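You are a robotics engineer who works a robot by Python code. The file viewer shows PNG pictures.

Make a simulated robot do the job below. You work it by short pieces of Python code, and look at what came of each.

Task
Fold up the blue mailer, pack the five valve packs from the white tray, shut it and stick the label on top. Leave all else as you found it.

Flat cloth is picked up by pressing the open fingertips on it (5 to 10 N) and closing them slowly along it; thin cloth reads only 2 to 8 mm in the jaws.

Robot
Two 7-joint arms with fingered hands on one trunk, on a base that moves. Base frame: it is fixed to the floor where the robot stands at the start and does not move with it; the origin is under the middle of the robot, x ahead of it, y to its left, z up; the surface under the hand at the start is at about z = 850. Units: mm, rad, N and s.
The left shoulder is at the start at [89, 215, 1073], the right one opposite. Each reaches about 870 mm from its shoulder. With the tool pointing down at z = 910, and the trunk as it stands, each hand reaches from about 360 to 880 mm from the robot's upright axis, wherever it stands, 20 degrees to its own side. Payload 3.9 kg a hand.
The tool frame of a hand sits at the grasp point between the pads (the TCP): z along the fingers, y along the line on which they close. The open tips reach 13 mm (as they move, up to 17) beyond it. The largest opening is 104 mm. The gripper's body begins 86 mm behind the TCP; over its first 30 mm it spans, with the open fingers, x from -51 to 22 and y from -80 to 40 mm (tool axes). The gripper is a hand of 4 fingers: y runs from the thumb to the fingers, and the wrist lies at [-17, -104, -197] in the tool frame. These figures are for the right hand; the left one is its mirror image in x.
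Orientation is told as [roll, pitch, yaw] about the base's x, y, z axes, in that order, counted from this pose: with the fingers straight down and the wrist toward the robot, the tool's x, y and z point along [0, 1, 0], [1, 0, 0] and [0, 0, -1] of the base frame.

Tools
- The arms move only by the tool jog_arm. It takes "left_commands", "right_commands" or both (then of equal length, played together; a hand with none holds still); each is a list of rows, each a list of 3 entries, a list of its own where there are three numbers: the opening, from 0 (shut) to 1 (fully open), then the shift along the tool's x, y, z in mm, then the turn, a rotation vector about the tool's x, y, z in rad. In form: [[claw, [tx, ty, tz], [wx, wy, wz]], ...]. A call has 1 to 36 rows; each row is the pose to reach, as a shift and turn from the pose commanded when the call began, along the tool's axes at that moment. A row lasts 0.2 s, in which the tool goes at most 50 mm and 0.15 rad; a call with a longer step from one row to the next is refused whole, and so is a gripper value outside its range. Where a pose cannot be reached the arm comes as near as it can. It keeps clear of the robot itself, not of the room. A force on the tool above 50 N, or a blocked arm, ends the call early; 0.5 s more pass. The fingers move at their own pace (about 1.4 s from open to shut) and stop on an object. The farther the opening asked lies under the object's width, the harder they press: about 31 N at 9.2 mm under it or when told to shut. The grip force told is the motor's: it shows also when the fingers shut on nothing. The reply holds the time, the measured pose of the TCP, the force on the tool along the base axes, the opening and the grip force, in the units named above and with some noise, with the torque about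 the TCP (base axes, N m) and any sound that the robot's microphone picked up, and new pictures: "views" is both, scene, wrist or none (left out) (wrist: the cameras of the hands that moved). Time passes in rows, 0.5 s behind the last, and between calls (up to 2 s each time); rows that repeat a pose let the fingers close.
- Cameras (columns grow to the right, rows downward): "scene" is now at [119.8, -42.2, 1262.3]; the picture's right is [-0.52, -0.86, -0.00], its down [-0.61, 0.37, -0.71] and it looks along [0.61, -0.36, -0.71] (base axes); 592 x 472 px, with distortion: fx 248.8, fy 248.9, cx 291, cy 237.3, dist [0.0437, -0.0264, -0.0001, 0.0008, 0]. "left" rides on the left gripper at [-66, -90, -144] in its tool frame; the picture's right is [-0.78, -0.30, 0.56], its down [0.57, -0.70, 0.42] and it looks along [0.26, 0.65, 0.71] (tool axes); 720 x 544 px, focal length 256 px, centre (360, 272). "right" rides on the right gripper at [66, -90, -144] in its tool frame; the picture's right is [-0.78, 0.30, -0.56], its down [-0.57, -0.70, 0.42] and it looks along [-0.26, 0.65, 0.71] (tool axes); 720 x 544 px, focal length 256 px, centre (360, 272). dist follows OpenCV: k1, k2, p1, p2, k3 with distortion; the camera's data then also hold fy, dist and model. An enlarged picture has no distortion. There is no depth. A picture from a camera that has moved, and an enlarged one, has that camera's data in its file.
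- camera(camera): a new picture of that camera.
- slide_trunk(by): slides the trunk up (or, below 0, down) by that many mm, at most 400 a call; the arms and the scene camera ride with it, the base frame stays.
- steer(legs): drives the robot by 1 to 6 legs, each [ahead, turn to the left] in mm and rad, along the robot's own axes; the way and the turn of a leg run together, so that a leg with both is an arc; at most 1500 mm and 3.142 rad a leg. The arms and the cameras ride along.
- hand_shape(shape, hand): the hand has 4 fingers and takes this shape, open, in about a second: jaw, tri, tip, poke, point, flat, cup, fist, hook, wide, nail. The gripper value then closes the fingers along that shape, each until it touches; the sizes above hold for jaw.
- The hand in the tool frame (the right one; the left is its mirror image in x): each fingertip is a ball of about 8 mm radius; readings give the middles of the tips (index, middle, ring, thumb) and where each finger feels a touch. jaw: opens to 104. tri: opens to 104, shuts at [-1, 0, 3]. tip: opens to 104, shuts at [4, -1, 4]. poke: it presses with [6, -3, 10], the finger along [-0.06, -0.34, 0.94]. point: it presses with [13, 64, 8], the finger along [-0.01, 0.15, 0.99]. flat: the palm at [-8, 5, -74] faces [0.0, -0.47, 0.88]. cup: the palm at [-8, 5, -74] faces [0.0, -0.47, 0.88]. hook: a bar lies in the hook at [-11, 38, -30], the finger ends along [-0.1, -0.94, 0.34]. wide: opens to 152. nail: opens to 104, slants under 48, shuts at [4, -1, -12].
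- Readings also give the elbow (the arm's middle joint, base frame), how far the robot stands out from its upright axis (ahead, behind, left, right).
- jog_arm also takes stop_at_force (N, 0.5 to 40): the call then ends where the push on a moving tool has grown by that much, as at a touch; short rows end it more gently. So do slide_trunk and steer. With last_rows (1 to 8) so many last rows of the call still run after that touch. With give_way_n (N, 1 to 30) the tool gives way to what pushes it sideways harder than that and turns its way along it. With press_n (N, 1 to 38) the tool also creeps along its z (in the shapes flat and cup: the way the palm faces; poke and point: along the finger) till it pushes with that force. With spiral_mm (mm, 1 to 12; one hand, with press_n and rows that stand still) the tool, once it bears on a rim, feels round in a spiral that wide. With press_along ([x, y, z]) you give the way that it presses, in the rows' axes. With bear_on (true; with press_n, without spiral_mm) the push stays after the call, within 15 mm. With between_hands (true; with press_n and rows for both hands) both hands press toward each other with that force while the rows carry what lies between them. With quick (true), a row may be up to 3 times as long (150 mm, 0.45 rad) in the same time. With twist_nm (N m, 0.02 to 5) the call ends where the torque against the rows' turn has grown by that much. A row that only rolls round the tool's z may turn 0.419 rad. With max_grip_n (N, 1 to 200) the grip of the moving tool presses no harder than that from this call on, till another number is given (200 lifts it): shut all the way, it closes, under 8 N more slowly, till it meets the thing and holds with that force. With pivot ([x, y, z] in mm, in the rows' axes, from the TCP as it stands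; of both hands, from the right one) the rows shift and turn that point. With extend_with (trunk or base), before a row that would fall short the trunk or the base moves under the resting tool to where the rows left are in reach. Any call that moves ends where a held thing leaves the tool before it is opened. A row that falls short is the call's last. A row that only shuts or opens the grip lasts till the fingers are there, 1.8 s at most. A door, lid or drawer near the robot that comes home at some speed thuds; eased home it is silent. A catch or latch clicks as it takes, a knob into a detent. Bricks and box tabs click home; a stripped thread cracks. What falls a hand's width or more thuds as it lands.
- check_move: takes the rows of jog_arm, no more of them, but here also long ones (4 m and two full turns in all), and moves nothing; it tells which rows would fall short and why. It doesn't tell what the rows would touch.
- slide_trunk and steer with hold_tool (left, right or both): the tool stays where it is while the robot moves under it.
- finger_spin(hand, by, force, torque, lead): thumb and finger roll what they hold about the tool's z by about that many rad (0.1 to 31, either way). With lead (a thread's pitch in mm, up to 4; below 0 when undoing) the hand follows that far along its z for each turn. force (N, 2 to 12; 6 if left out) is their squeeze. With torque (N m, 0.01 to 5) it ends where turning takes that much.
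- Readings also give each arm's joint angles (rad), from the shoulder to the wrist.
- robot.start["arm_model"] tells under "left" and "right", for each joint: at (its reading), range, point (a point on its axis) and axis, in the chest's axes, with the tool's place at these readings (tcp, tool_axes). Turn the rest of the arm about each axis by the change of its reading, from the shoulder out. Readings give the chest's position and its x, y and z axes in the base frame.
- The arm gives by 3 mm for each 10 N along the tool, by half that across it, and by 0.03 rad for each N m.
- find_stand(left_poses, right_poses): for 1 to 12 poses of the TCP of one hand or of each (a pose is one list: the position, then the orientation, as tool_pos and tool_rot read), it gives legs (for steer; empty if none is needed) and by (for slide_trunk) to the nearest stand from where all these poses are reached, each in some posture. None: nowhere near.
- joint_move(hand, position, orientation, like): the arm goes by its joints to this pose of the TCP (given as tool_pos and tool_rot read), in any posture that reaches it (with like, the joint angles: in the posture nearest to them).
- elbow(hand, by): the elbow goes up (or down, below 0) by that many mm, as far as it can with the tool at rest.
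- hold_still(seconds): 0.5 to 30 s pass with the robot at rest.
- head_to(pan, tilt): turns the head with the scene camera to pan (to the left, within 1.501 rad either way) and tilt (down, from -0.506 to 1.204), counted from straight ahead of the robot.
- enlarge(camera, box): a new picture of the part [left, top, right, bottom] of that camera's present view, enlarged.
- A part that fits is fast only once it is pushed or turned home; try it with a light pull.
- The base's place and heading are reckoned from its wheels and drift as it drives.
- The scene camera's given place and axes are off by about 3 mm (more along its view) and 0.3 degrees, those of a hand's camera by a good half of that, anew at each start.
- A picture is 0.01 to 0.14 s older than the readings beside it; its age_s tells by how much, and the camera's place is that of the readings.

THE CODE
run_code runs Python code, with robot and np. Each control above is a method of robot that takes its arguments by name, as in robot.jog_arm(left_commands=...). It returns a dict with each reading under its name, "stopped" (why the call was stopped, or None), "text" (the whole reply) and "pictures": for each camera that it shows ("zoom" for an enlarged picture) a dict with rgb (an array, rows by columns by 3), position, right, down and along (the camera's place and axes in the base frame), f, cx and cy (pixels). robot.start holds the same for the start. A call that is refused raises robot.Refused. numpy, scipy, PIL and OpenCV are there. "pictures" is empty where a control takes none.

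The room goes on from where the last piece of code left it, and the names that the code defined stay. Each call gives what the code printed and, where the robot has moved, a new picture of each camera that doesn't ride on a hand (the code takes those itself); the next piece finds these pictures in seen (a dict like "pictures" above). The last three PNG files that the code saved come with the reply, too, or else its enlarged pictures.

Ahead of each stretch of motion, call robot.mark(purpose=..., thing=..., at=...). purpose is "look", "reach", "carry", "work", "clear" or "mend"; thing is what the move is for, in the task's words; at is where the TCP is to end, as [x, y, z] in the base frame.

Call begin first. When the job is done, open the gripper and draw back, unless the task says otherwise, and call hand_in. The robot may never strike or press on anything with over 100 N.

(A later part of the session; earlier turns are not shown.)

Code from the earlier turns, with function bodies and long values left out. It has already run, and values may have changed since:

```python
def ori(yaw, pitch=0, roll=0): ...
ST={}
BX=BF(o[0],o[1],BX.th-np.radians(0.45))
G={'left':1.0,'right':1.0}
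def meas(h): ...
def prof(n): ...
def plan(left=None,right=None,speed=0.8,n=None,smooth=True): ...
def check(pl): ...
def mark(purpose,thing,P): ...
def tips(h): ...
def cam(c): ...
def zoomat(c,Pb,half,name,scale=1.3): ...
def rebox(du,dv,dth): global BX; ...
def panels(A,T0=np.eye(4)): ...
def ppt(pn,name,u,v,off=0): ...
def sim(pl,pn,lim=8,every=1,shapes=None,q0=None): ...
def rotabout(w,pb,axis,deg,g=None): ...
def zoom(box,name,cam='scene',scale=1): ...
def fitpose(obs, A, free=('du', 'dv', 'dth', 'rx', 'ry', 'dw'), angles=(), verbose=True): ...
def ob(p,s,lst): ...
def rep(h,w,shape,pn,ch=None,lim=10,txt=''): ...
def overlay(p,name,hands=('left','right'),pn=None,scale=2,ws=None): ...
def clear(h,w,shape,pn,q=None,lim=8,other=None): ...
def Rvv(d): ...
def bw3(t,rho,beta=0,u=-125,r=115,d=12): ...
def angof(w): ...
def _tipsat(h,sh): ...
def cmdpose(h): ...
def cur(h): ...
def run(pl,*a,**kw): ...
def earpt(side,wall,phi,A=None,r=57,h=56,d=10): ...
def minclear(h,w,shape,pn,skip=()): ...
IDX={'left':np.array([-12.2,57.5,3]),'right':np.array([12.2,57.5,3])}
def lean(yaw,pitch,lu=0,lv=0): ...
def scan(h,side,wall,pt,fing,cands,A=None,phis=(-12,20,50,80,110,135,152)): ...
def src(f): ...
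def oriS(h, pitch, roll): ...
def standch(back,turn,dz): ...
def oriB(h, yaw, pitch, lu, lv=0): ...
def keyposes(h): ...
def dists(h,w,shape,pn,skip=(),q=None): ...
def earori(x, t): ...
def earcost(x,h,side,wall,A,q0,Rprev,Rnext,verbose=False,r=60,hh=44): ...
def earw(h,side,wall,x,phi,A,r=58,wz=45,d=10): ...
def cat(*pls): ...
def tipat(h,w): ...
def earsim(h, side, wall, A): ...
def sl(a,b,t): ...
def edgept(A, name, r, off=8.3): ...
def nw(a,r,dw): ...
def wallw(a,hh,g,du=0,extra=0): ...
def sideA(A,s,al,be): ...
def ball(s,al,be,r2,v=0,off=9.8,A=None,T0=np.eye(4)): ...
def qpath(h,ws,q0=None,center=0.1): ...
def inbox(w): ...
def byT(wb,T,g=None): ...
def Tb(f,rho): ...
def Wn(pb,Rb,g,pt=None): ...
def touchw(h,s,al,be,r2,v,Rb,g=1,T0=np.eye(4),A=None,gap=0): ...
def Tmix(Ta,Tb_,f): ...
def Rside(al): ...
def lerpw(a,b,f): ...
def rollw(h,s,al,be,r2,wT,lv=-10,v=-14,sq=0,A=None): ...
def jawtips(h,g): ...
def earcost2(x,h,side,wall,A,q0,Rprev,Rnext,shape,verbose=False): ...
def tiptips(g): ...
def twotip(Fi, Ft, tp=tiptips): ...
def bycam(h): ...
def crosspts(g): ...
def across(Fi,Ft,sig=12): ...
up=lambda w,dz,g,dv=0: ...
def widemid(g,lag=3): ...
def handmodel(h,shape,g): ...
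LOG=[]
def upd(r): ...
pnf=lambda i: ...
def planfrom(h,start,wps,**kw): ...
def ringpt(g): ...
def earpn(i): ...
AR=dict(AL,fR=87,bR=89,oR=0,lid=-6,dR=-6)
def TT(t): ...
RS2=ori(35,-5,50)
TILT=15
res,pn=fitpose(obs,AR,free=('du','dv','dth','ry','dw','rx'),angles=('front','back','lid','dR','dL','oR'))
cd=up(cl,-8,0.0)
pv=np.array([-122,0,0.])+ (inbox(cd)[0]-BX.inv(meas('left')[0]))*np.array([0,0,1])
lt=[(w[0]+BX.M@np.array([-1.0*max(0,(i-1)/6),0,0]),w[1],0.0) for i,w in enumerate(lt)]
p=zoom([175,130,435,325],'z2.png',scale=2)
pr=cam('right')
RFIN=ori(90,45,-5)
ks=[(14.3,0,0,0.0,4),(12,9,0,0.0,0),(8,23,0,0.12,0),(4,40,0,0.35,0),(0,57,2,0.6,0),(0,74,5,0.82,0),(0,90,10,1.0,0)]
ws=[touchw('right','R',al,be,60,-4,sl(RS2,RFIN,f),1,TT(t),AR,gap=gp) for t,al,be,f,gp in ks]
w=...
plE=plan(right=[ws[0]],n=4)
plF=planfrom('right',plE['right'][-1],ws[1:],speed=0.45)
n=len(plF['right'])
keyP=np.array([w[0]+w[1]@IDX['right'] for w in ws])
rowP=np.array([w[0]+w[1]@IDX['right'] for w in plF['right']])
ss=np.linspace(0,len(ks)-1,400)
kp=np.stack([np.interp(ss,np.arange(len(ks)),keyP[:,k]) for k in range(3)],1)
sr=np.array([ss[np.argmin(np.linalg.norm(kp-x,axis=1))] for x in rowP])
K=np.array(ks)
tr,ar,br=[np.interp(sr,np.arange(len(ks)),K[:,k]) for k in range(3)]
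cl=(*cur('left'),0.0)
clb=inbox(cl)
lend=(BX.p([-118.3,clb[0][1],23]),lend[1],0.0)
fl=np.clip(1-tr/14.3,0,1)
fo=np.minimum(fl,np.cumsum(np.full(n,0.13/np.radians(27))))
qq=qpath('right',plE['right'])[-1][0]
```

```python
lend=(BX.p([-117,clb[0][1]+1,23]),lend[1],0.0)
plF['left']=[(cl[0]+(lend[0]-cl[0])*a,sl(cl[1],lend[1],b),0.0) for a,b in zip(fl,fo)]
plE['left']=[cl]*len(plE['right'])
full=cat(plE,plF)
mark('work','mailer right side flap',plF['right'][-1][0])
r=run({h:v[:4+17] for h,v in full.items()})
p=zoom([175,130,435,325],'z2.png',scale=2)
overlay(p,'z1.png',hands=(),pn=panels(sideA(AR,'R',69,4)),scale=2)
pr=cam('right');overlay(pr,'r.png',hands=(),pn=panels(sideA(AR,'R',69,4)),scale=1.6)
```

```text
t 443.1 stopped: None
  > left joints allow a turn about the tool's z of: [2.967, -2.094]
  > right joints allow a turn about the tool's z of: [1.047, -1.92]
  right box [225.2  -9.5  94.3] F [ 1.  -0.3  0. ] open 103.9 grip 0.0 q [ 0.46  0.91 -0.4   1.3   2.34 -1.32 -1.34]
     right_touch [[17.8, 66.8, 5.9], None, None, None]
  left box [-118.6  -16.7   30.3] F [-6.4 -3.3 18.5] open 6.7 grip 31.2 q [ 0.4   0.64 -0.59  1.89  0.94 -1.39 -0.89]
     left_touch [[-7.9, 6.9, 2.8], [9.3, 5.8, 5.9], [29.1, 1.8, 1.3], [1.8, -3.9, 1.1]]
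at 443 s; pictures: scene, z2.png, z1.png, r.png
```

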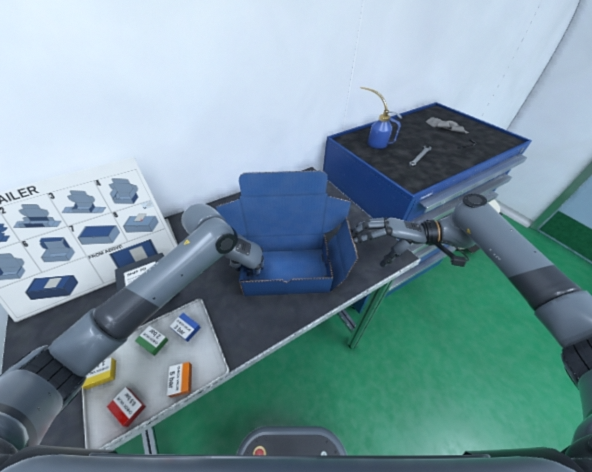

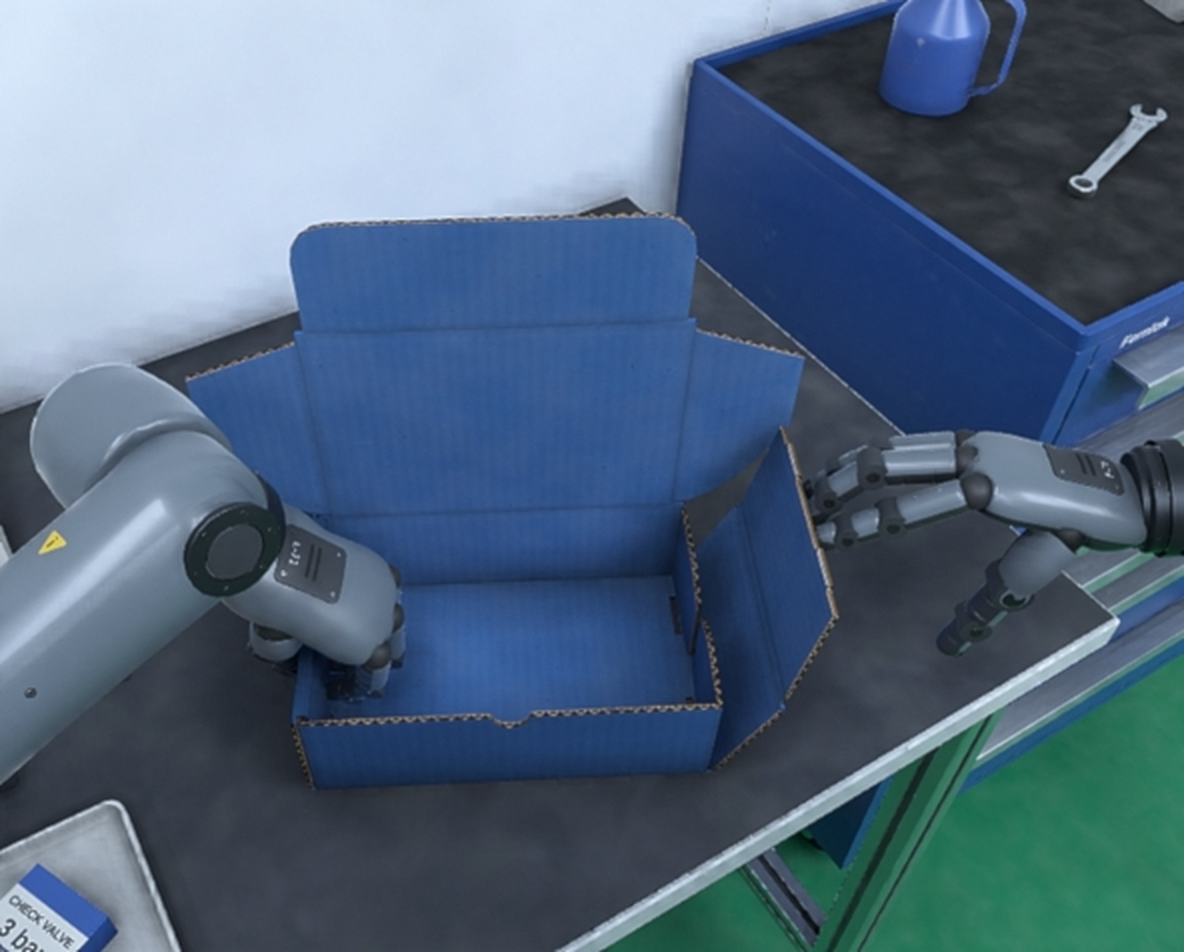

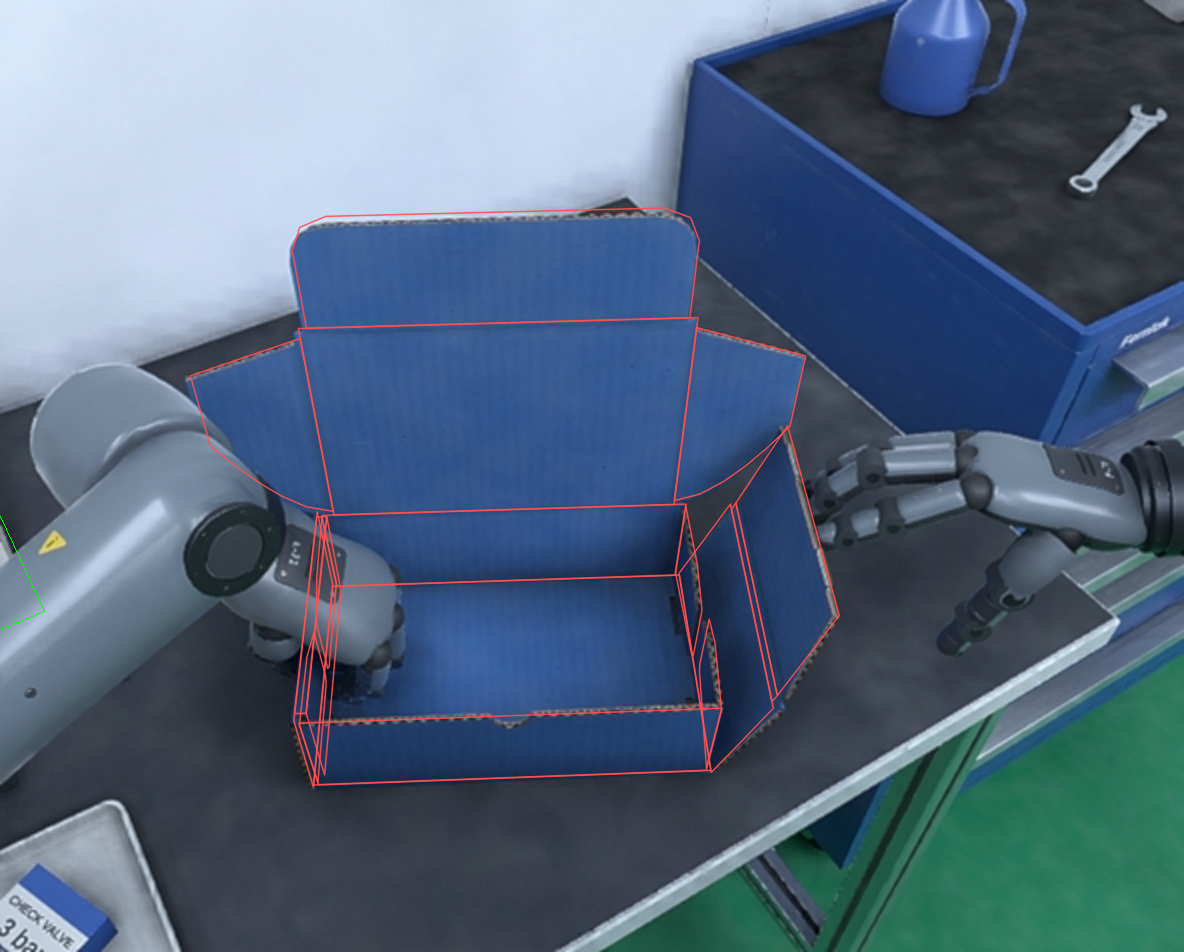

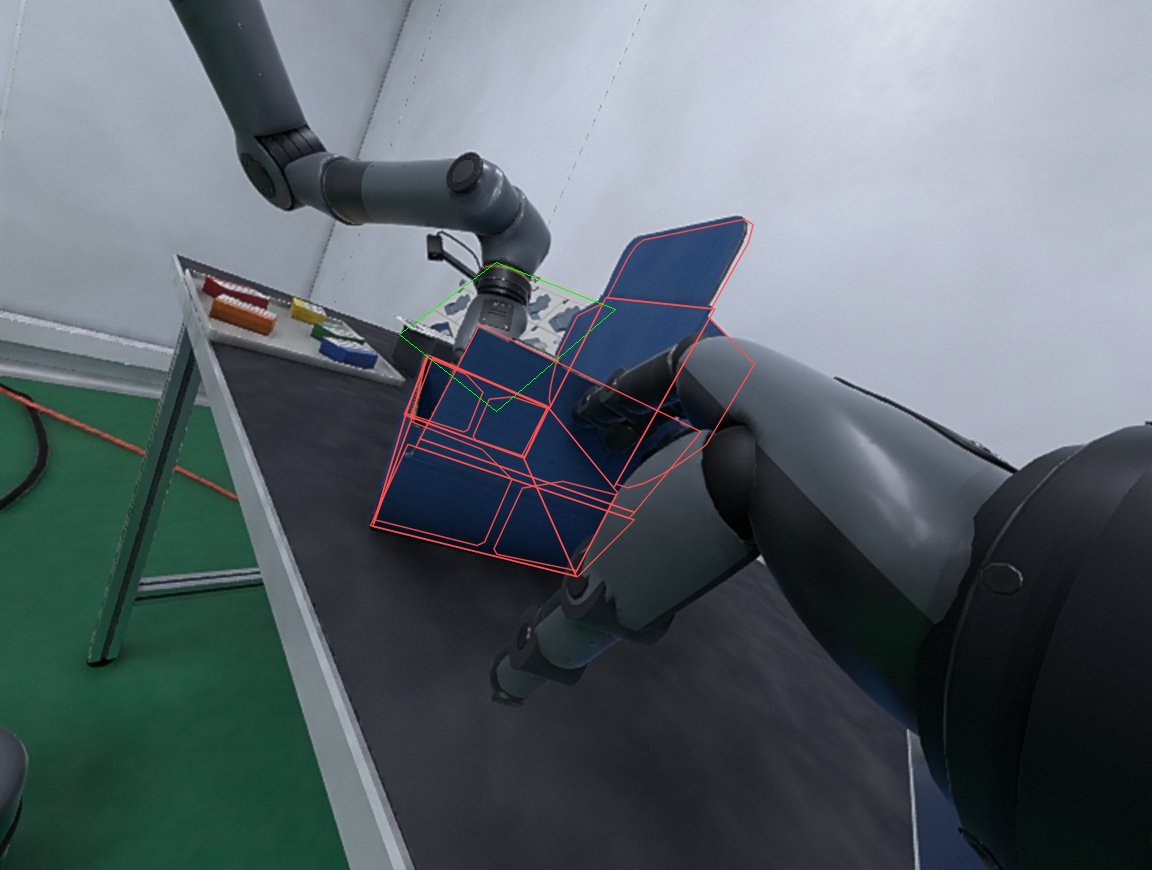

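```python
obs=ob(p,2,[((836,617),'iR',(278,-71.5),0),((783,428),'iR',(278,71.5),0),((783,708),'oR',(197.5,-78.5),0),((712,768),'oR',(121.5,-78.5),0),
 ((719,705),'front',(118.5,-153),0),((492,717),'front',(-10.5,-153),0),((531,715),'front',(10.5,-153),0),((299,723),'front',(-118.5,-153),0),((311,787),'oL',(-121.5,-78.5),0),((672,576),'base',(117,75.5),1.5),((696,318),'lid',(110.5,304),0),((294,331),'lid',(-110.5,304),0),
 ((685,504),'back',(118.5,153),0),((803,355),'dR',(176,274),0),((186,378),'dL',(-176,274),0),((791,423),'dR',(176,219),0)])
A_=sideA(AR,'R',66,10)
res,pn=fitpose(obs,A_,free=('du','dv','dth','dw'),angles=('front','back','lid','dR','dL','oR','iR'))
for a,b in((176,219),(165,202),(153,186),(141,173),(127,162),(110.5,157),(110.5,219)):
    print((a,b),(np.linalg.inv(pn['base'][0])@np.r_[ppt(pn,'dR',a,b,1.25),1])[:3].round(1))
z=zoomat('scene',(170,72,135),55,'z1.png')
z=zoomat('left',(150,72,125),75,'z3.png')
```

```text
{'du': -0.22, 'dv': -0.72, 'dth': 0.27, 'dw': 0.43, 'front': 87.73, 'back': 91.95, 'lid': -2.5, 'dR': -1.99, 'dL': 1.49, 'oR': 63.41, 'iR': 11.17} res [-0.1 -1.   0.3 -1.5  0.5  0.7 -0.9  2.   1.3  0.9 -0.1 -0.8 -0.9 -0.5
 -0.6  0.2  0.8  0.5 -0.2 -1.1  0.3  0.3  0.9 -0.2 -0.4 -0.1  0.4 -0.3
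  0.6  0.1 -1.9  0.8]
(176, 219) [176.   76.1 143.4]
(165, 202) [165.   75.5 126.4]
(153, 186) [153.   75.  110.5]
(141, 173) [141.   74.4  97.5]
(127, 162) [127.   73.8  86.5]
(110.5, 157) [110.5  73.2  81.5]
(110.5, 219) [110.5  73.8 143.5]
at 443 s; pictures: z1.png, z3.png
```

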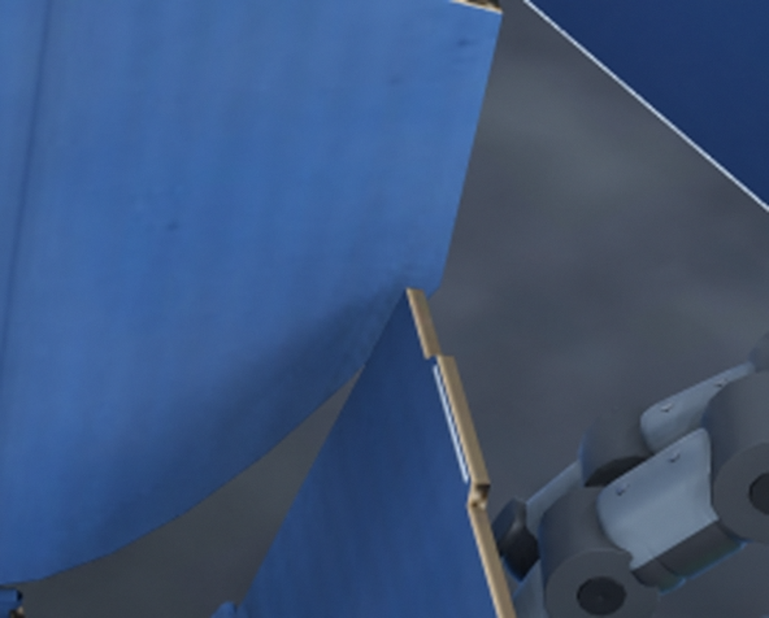

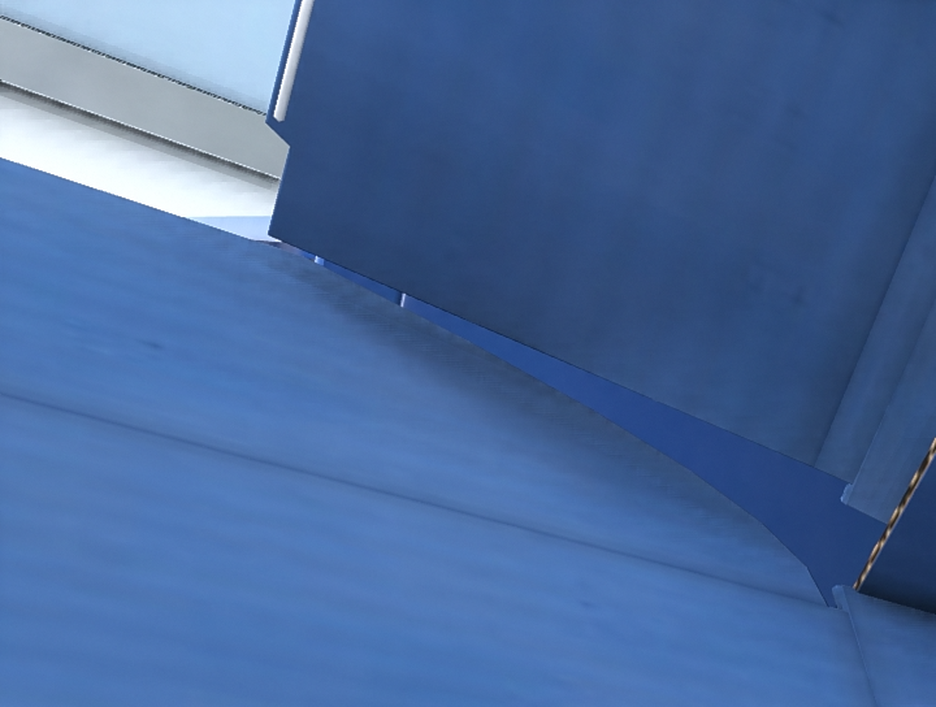

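```python
rebox(res['du'],res['dv'],res['dth'])
AR.update(front=87.7,back=91.5,lid=-2.3,dR=-2)
KR=[(72,55,38),(95,48,42),(112,46,42),(130,46,40),(148,46,38),(160,46,37),(171,46,36),(180,46,35)]
wr=[rollw('right','R',90,be,r2,wT,lv=-5,v=-3,A=AR) for be,r2,wT in KR]
w90=touchw('right','R',89,15,60,-4,RFIN,1,A=AR)
w45=touchw('right','R',90,42,58,-4,RFIN,1,A=AR)
for w,k in zip([w90,w45]+wr,[(15,),(42,)]+KR):
    b=inbox(w);z=b[1][:,2]
    print(k,'tcp',b[0].round(0),'pitch',round(np.degrees(np.arctan2(-z[0],-z[2]))),'g',round(w[2],2),clear('right',w,'jaw',panels(sideA(AR,'R',90,k[0])),None,4))
plG=plan(right=[w90,w45,wr[0],wr[1]],speed=0.4);print(len(plG['right']));check(plG)
```

```text
BX [ 507.46702084 -248.36016912  850.        ] -25.76999999999999
(15,) tcp [162.   8. 105.] pitch 45 g 1 iR/index0:2
(42,) tcp [133.   8.  94.] pitch 45 g 1 iR/index0:-0 iR/middle0:2
(72, 55, 38) tcp [103.   7.  76.] pitch 50 g 0.76 oR/thumb0:-0 iR/index0:0 iR/middle0:2 bR/thumb0:3 iR/ring:4
(95, 48, 42) tcp [102.   7.  68.] pitch 37 g 0.6 oR/thumb0:-0 iR/index0:1 iR/middle0:2 bR/thumb0:3 iR/ring:3
(112, 46, 42) tcp [102.   6.  61.] pitch 28 g 0.51 oR/thumb0:-0 iR/index0:1 iR/middle0:2 bR/thumb0:3 iR/ring:3
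(130, 46, 40) tcp [104.   6.  53.] pitch 19 g 0.42 oR/thumb0:-0 iR/index0:0 iR/middle0:1 iR/ring:2 bR/thumb0:3
(148, 46, 38) tcp [107.   5.  46.] pitch 11 g 0.32 oR/thumb0:-1 iR/index0:0 iR/middle0:1 iR/ring:2 bR/thumb0:2
(160, 46, 37) tcp [111.   5.  42.] pitch 5 g 0.24 oR/thumb0:-1 iR/index0:0 iR/middle0:1 iR/ring:1 bR/thumb0:2
(171, 46, 36) tcp [114.   4.  39.] pitch -1 g 0.16 oR/thumb0:-1 iR/index0:0 iR/middle0:0 iR/ring:1 bR/thumb0:2
(180, 46, 35) tcp [118.   4.  37.] pitch -4 g 0.09 oR/thumb0:-1 iR/index0:0 iR/middle0:0 iR/ring:0 bR/thumb0:2 bR/middle0:4 bR/ring:4
17
rows [17]
every row is in reach
right fingertips at the last pose, as now bent (base frame): [[479.0, -295.0, 951.0], [500.0, -305.0, 951.0], [520.0, -318.0, 955.0], [448.0, -387.0, 880.0]]
at 443 s; pictures: scene
```

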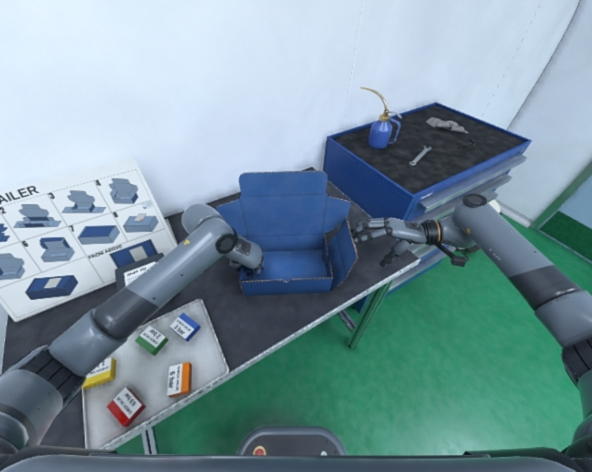

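```python
mark('work','mailer right side wall',wr[1][0])
P_=plG['right']
k=int(np.argmin([np.linalg.norm(w[0]-w90[0]) for w in P_]))+1
r=run({'right':P_[:k]},quiet=True);print(k,np.round(np.array(ST['right_force'])@BX.M,1))
assert np.linalg.norm(ST['right_force'])<5
r=run({'right':P_[k:]},stop_at_force=9)
p=zoom([225,190,385,310],'z2.png',scale=2)
overlay(p,'z1.png',hands=(),pn=panels(sideA(AR,'R',90,95)),scale=2)
z=zoomat('left',(100,20,75),110,'z3.png')
```

```text
7 [ 0.6 -0.5 -0.8]
t 448.3 stopped: stopped in row 6 (right hand): the force on the tool changed by as much as was asked; the commanded pose now lies on the row's line, as far along as the tool got
  > right joints allow a turn about the tool's z of: [1.222, -1.745]
  > stopped in row 6 (right hand): the force on the tool changed by as much as was asked; the commanded pose now lies on the row's line, as far along as the tool got
  left box [-118.5  -12.2   31.3] F [-4.4 -0.1  3.9] open 6.5 grip 31.2 q [ 0.4   0.65 -0.59  1.9   0.94 -1.38 -0.89]
     left_touch [[-8.3, 7.4, 2.8], [10.1, 5.0, 5.6], [29.4, 1.6, 1.3], [1.5, -4.2, 0.7]]
  right box [111.    8.7  72.9] F [3.7 1.3 0.2] open 48.9 grip 4.7 q [ 0.49  0.64 -0.4   1.26  2.27 -1.29 -1.64]
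     right_touch [[11.4, 30.7, 11.4], None, None, [0.2, -26.2, 8.0]]
at 448 s; pictures: scene, z2.png, z1.png, z3.png
```

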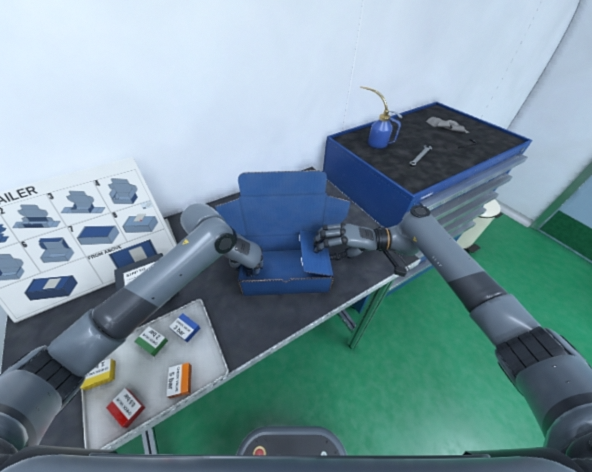

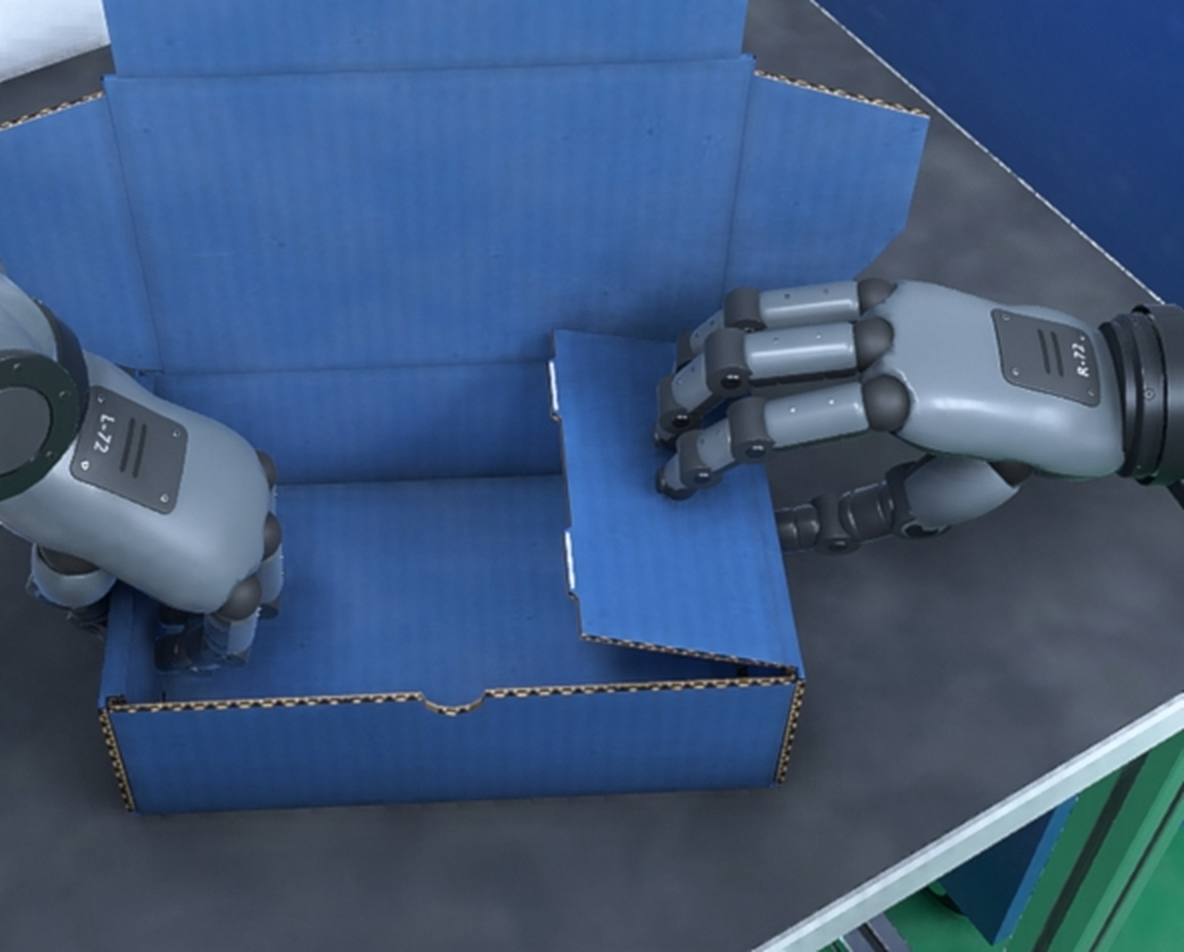

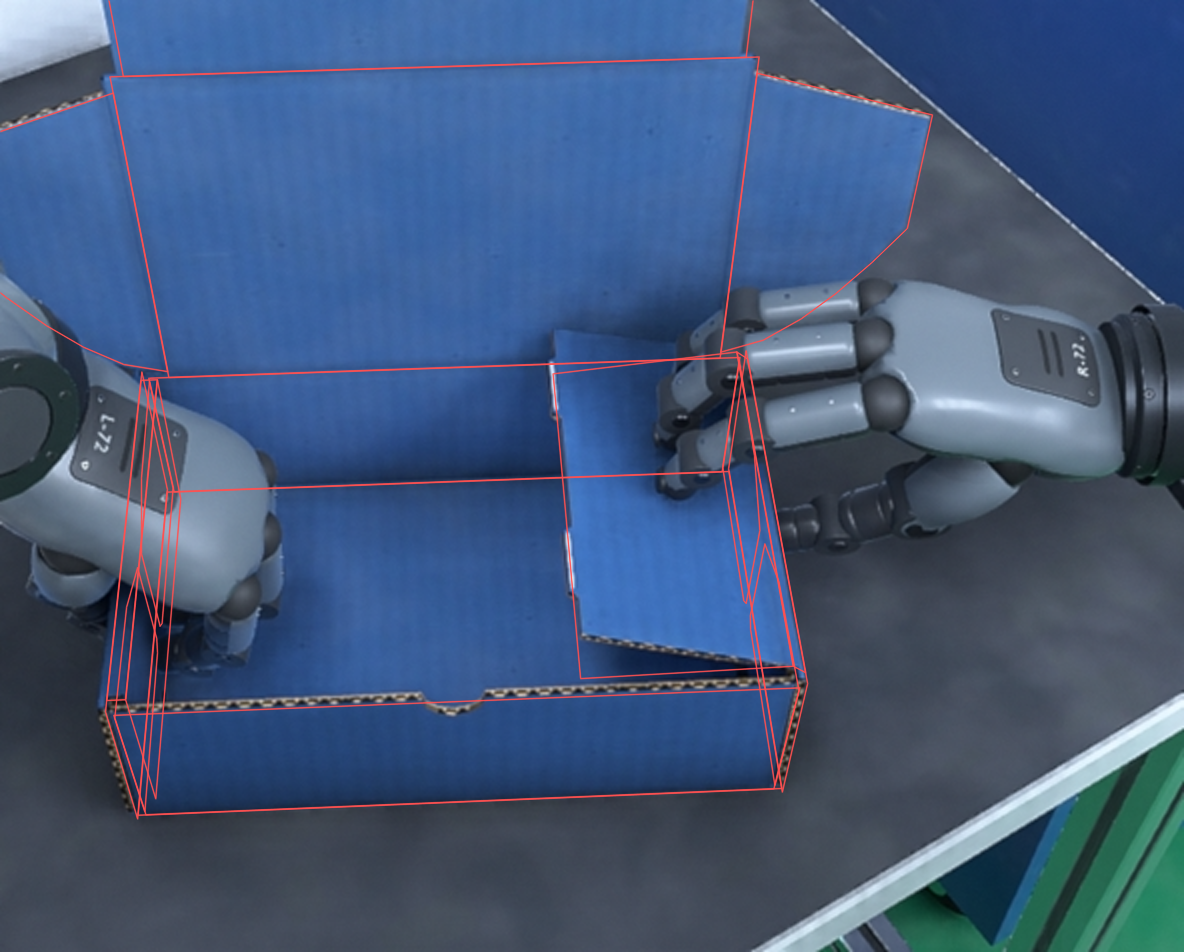

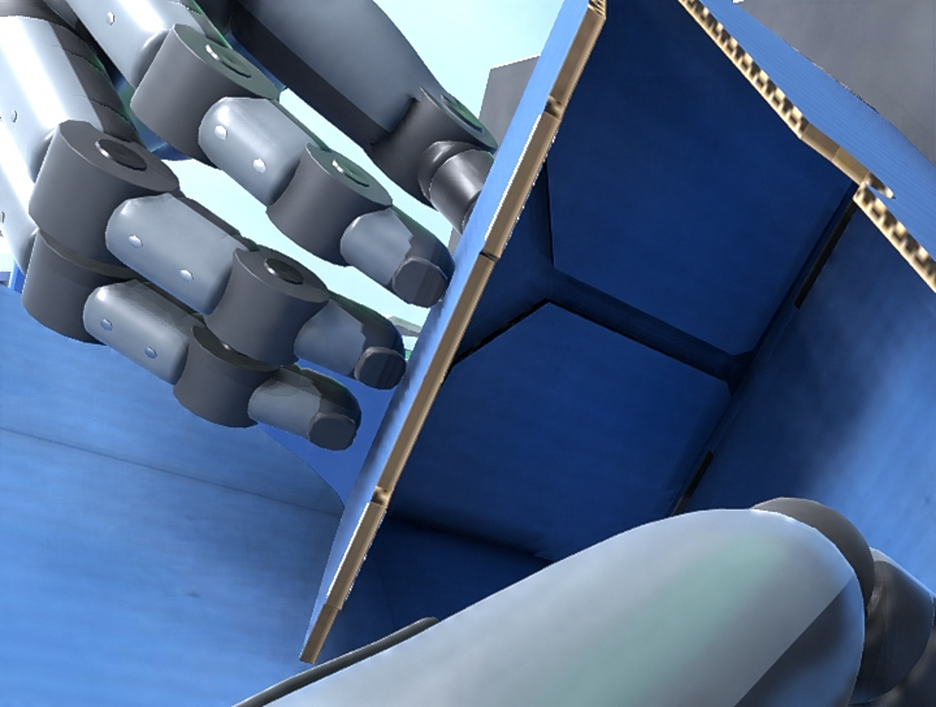

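```python
print(LOG[-1][LOG[-1].find('right_tool_pos'):])
print([round(w[2],2) for w in P_],k)
print([inbox(w)[0].round(0).tolist() for w in P_[k:]])
print(tips('right').round(1));print(inbox((*cur('right'),0))[0],inbox((*cmdpose('left')[:2],0))[0])
```

```text
right_tool_pos: [467.0, -352.1, 922.9]
right_tool_rot: [-0.084, -0.858, 1.115]
right_force: [-0.4, -3.9, 0.2]
right_torque: [0.03, 0.0, -0.03]
right_opening: 48.9
right_finger_force: 4.7
right_shape: jaw
right_fingertips: [[10.0, 32.0, 4.8], [-11.0, 32.8, 3.8], [-33.0, 33.7, 1.4], [-1.6, -30.1, 3.3]]
right_touch: [[11.4, 30.7, 11.4], -, -, [0.2, -26.2, 8.0]]
right_joint angles: [0.487, 0.639, -0.401, 1.257, 2.272, -1.288, -1.641]
right_elbow: [48.6, -442.5, 1066.8]
right joints allow a turn about the tool's z of: [1.222, -1.745]
trunk travel left (down, up): [-714.0, 226.0]
robot x, y, heading: [17.7, -2.6, -0.488]
stands out: [605.0, 239.0, 452.0, 449.0]
chest position: [19.3, -3.3, 1260.9]
chest axes: [[0.8801, -0.4747, 0.0004], [0.4747, 0.8801, 0.0004], [-0.0006, -0.0002, 1.0]]
head pan, tilt: [0.0, 0.85]
stopped in row 6 (right hand): the force on the tool changed by as much as was asked; the commanded pose now lies on the row's line, as far along as the tool got
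[1.0, 1.0, 1.0, 1.0, 1.0, 1.0, 1.0, 1.0, 0.97, 0.89, 0.81, 0.73, 0.67, 0.63, 0.61, 0.6, 0.6] 7
[[141.0, 8.0, 98.0], [123.0, 8.0, 89.0], [112.0, 8.0, 83.0], [105.0, 8.0, 79.0], [102.0, 7.0, 74.0], [102.0, 7.0, 71.0], [102.0, 7.0, 69.0], [102.0, 7.0, 68.0], [102.0, 7.0, 68.0], [102.0, 7.0, 68.0]]
[[ 85.8  -0.8  93.4]
 [ 87.5  20.1  95.8]
 [ 90.2  41.8  99.3]
 [128.3  10.4  48.1]]
[109.98287494   5.93049672  76.24665734] [-117.95786514  -14.21144715   30.0395571 ]
at 448 s; pictures: scene
```

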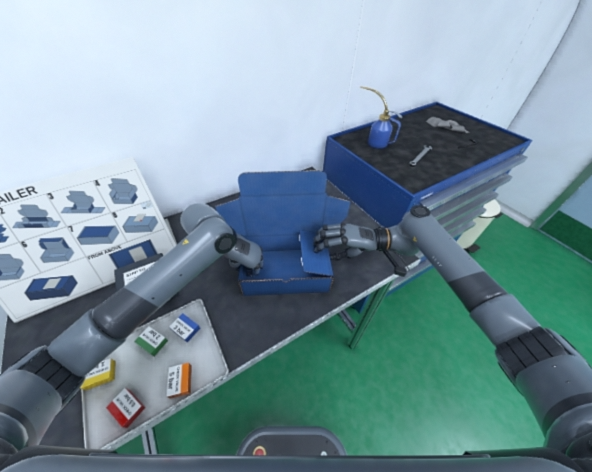

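```python
rebox(-1.5,0.5,0)
G['right']=0.47
KR=[(97,37,49),(114,39,46),(131,42,42),(148,45,39)]
wr=[rollw('right','R',90,be,r2,wT,lv=-5,v=-2,A=AR) for be,r2,wT in KR]
for w,k in zip(wr,KR):
    b=inbox(w);z=b[1][:,2]
    print(k,'tcp',b[0].round(0),'pitch',round(np.degrees(np.arctan2(-z[0],-z[2]))),'g',round(w[2],2),clear('right',w,'jaw',panels(sideA(AR,'R',90,k[0])),None,3))
plH=plan(right=wr,speed=0.5);print(len(plH['right']),[round(w[2],2) for w in plH['right']])
mark('work','mailer right side wall',wr[-1][0])
r=run(plH,max_grip_n=10)
print(tips('right').round(1))
p=zoom([225,190,385,310],'z2.png',scale=2)
z=zoomat('left',(100,20,55),100,'z3.png')
```

```text
BX [ 508.56943356 -247.22672913  850.        ] -25.76999999999999
(97, 37, 49) tcp [107.   7.  72.] pitch 38 g 0.47 oR/thumb0:0 iR/index0:1 iR/middle0:2
(114, 39, 46) tcp [106.   7.  64.] pitch 29 g 0.44 oR/thumb0:-0 iR/index0:1 iR/middle0:2 iR/ring:3 bR/thumb0:3
(131, 42, 42) tcp [106.   7.  55.] pitch 20 g 0.39 oR/thumb0:-0 iR/index0:0 iR/middle0:1 iR/ring:2 bR/thumb0:3
(148, 45, 39) tcp [108.   6.  47.] pitch 11 g 0.31 oR/thumb0:-1 iR/index0:0 iR/middle0:1 iR/ring:2 bR/thumb0:2
12 [0.47, 0.47, 0.47, 0.47, 0.46, 0.44, 0.42, 0.4, 0.37, 0.34, 0.32, 0.31]
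t 451.4 stopped: None
  > right joints allow a turn about the tool's z of: [3.142, -2.443]
  left box [-117.1  -12.8   31.2] F [-4.1  1.   4.7] open 6.5 grip 31.1 q [ 0.4   0.64 -0.59  1.9   0.94 -1.38 -0.89]
     left_touch [[-7.7, 7.5, 2.8], [10.2, 4.1, 5.3], [29.0, 2.1, 1.3], [2.4, -3.9, 0.9]]
  right box [105.9   8.2  46.3] F [2.6 0.7 4.9] open 37.6 grip 7.1 q [ 0.68  0.83 -0.78  1.63  1.72 -1.02 -1.1 ]
     right_touch [[9.7, 21.0, 6.9], None, None, [-0.1, -17.2, 4.5]]
[[ 79.8  -0.5  46.8]
 [ 79.7  19.5  49.7]
 [ 83.4  40.3  52.5]
 [130.1   9.7  39.7]]
at 452 s; pictures: scene, z2.png, z3.png
```

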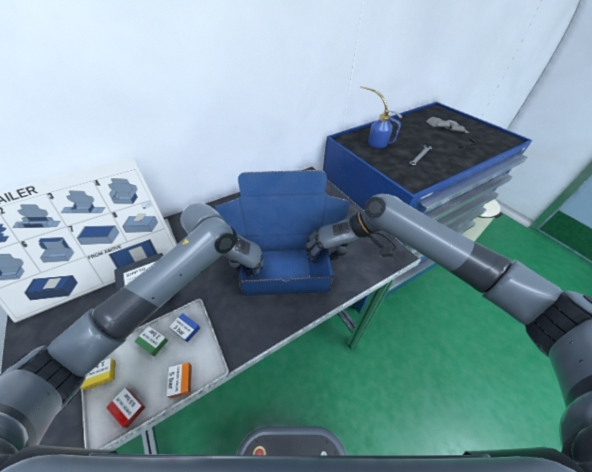

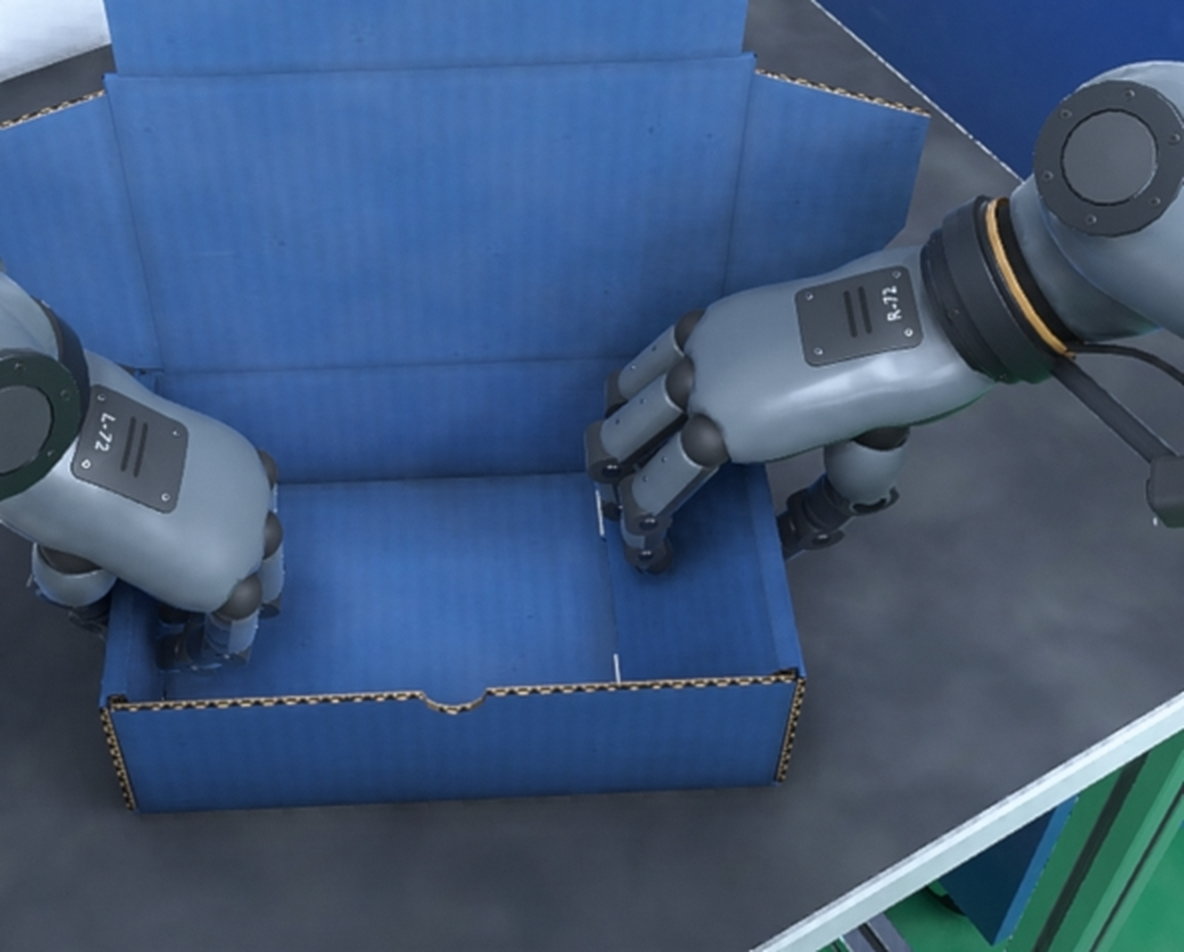

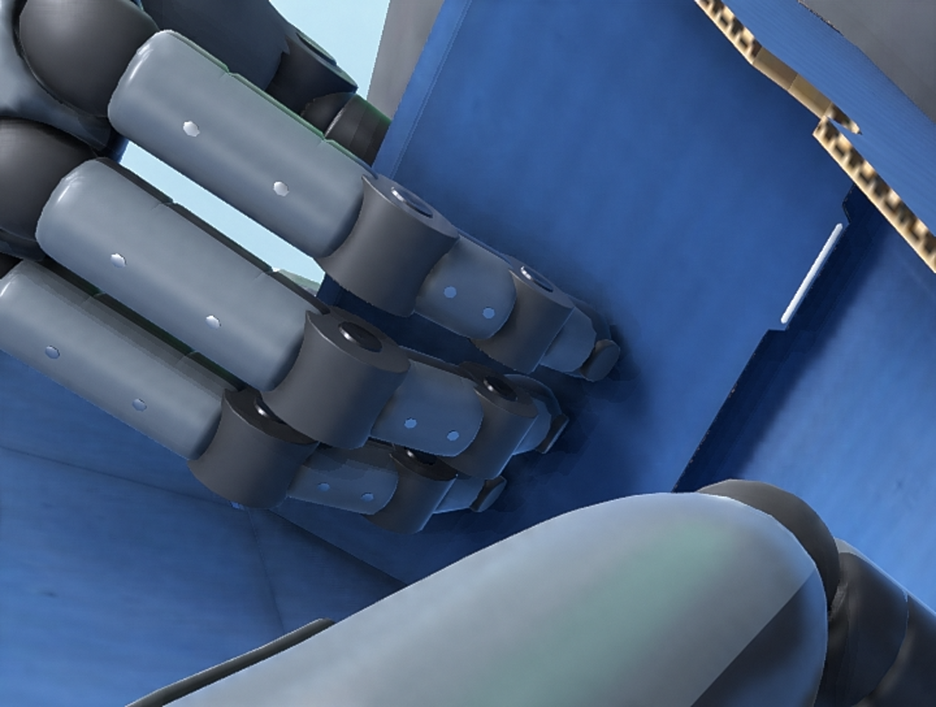

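```python
KR=[(160,46,38),(171,46,37),(180,46,36)]
wr=[rollw('right','R',90,be,r2,wT,lv=-5,v=-2,A=AR) for be,r2,wT in KR]
wr[-1]=(wr[-1][0],wr[-1][1],0.02)
plH=plan(right=wr,n=8);print([round(w[2],2) for w in plH['right']])
mark('work','mailer right side wall',wr[-1][0])
r=run(plH,max_grip_n=14)
print(tips('right').round(1))
p=zoom([225,190,385,310],'z2.png',scale=2)
z=zoomat('left',(115,-10,25),75,'z3.png')
z=zoomat('right',(118,-77,76),22,'z1.png')
```

```text
[0.3, 0.28, 0.25, 0.21, 0.15, 0.09, 0.04, 0.02]
t 454.0 stopped: None
  > right joints allow a turn about the tool's z of: [2.967, -2.618]
  left box [-117.   -13.    31.3] F [-1.8  0.5  3.5] open 6.1 grip 31.0 q [ 0.4   0.64 -0.59  1.9   0.94 -1.38 -0.89]
     left_touch [[-8.5, 6.9, 4.1], [9.9, 4.9, 5.3], [29.1, 2.7, 0.8], [2.0, -3.9, 0.1]]
  right box [113.1   8.3  42.3] F [-0.9  0.7 10.6] open 22.5 grip 14.5 q [ 0.79  0.83 -0.95  1.7   1.45 -1.09 -0.84]
     right_touch [[9.0, 14.9, 4.6], [-9.5, 15.6, 9.3], [-31.2, 10.1, 1.4], [-1.5, -10.7, 2.2]]
[[ 96.    0.6  36.3]
 [ 94.5  19.8  38.8]
 [ 95.7  39.   44.3]
 [130.4   9.3  41.6]]
at 454 s; pictures: scene, z2.png, z3.png, z1.png
```

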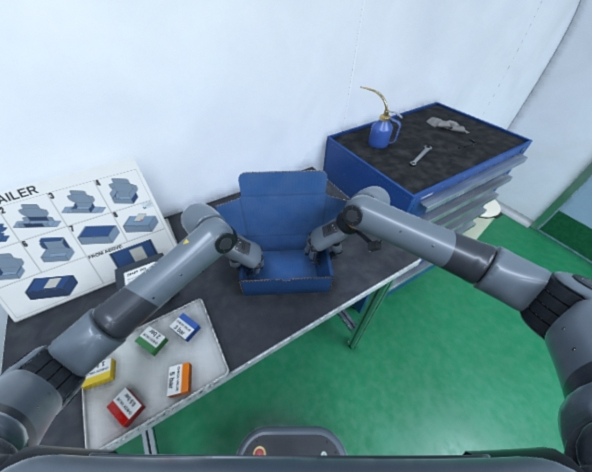

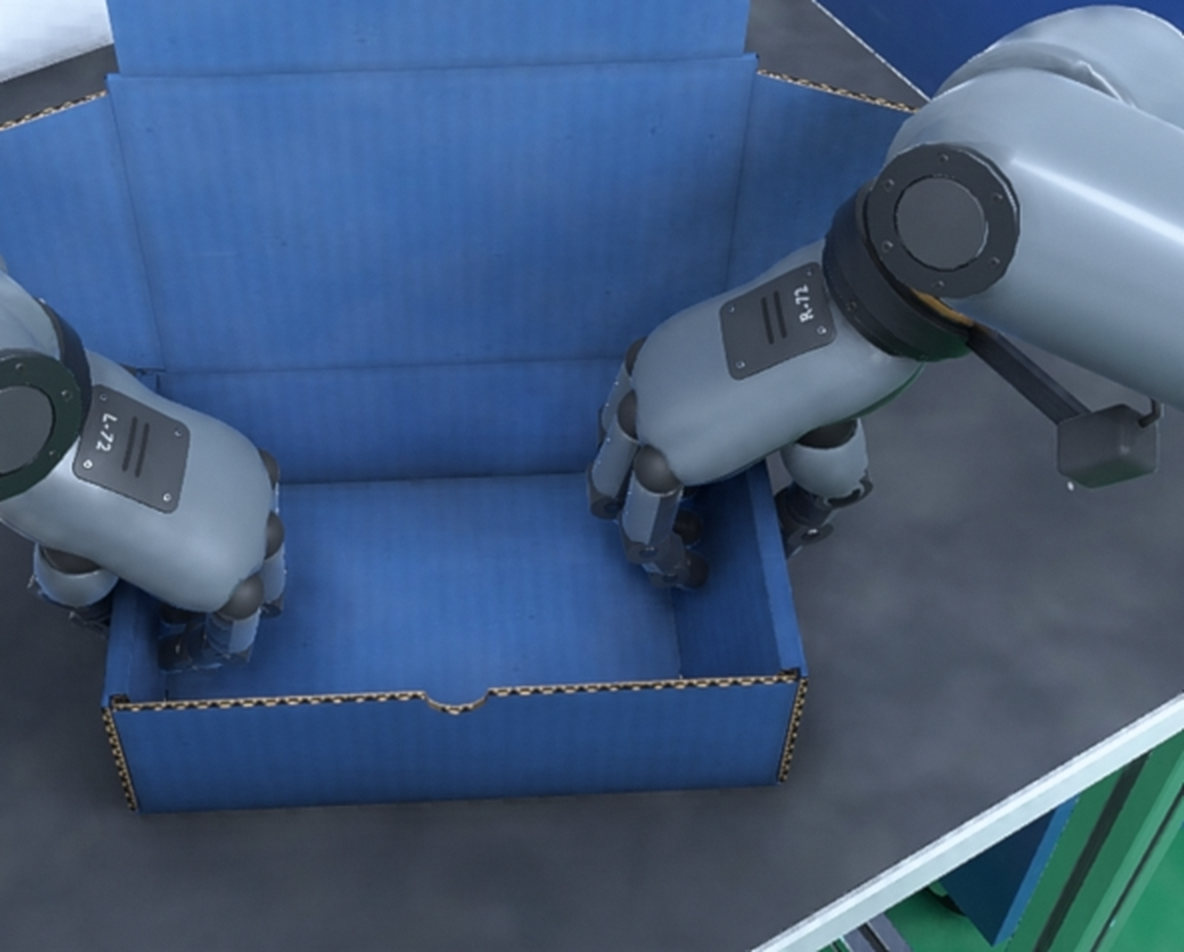

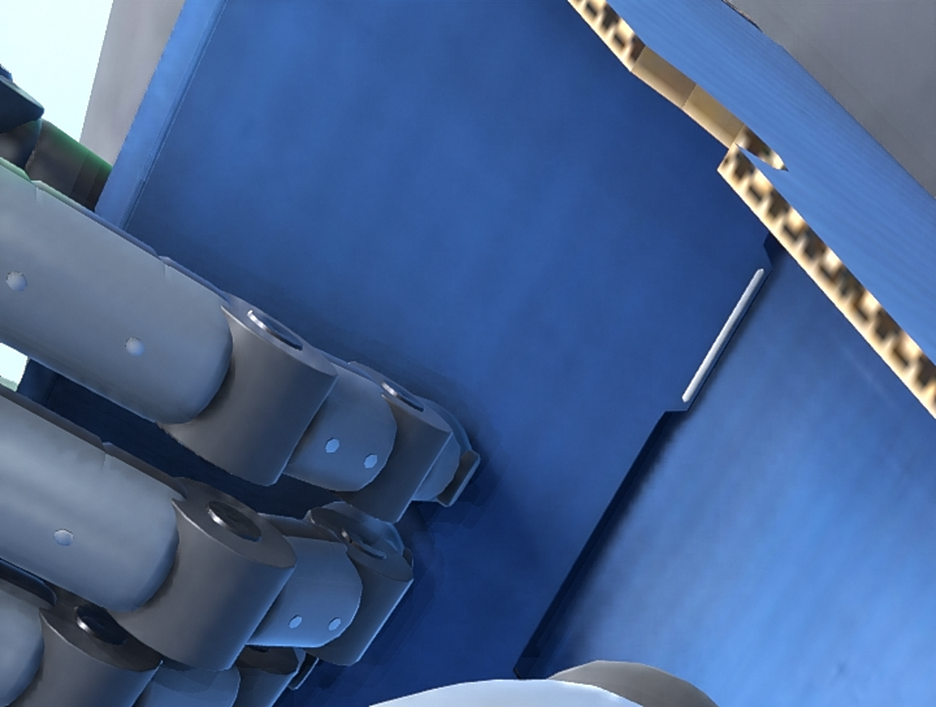

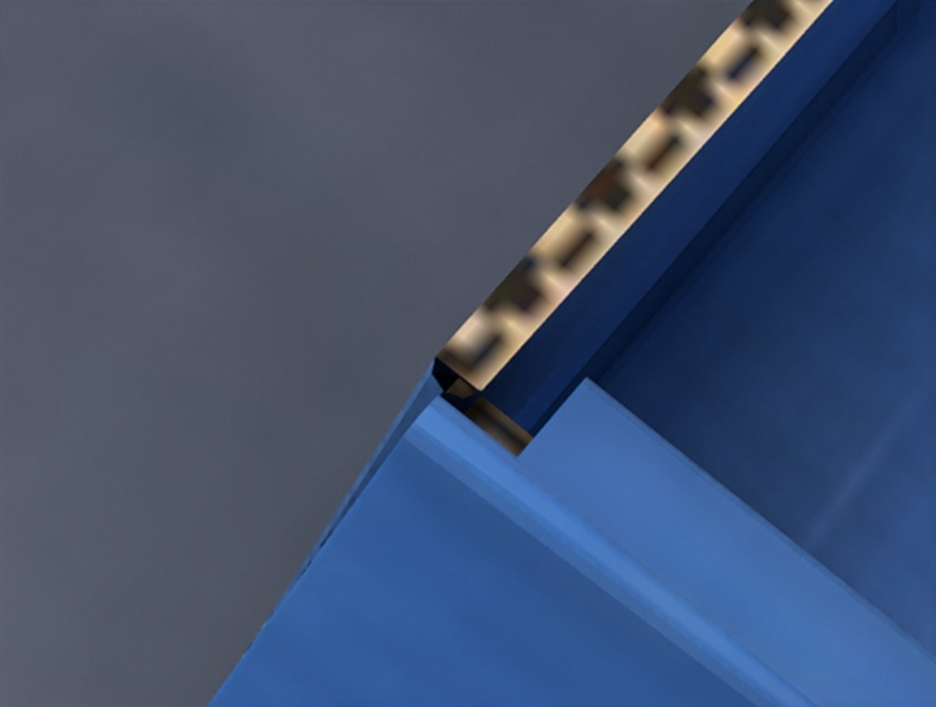

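```python
c=(*cur('right'),0.0)
r=run({'right':[up(c,2.5,0.02),up(c,5,0.0),up(c,5,0.0)]},max_grip_n=26)
print(tips('right').round(1))
p=zoom([225,190,385,310],'z2.png',scale=2)
z=zoomat('left',(115,-41,5),32,'z3.png')
z=zoomat('right',(118,-77,76),22,'z1.png')
```

```text
t 454.8 stopped: None
  > right joints allow a turn about the tool's z of: [2.967, -2.618]
  left box [-116.4  -13.    31.3] F [-1.2 -0.5  4.1] open 6.1 grip 30.9 q [ 0.4   0.64 -0.59  1.9   0.95 -1.38 -0.89]
     left_touch [[-8.4, 6.3, 3.6], [10.2, 4.9, 4.6], [29.2, 1.9, 1.3], [1.7, -3.6, 0.8]]
  right box [114.8   8.1  41.4] F [-1.3  1.4  3. ] open 20.1 grip 26.2 q [ 0.79  0.84 -0.94  1.7   1.46 -1.1  -0.84]
     right_touch [[8.8, 13.4, 4.9], [-8.1, 14.2, 8.9], [-30.9, 9.6, 2.2], [-0.5, -11.3, 1.0]]
[[ 97.3   0.8  36.2]
 [ 96.5  18.8  37.9]
 [ 98.4  38.9  43.5]
 [130.2   9.3  41.5]]
at 455 s; pictures: scene, z2.png, z3.png, z1.png
```

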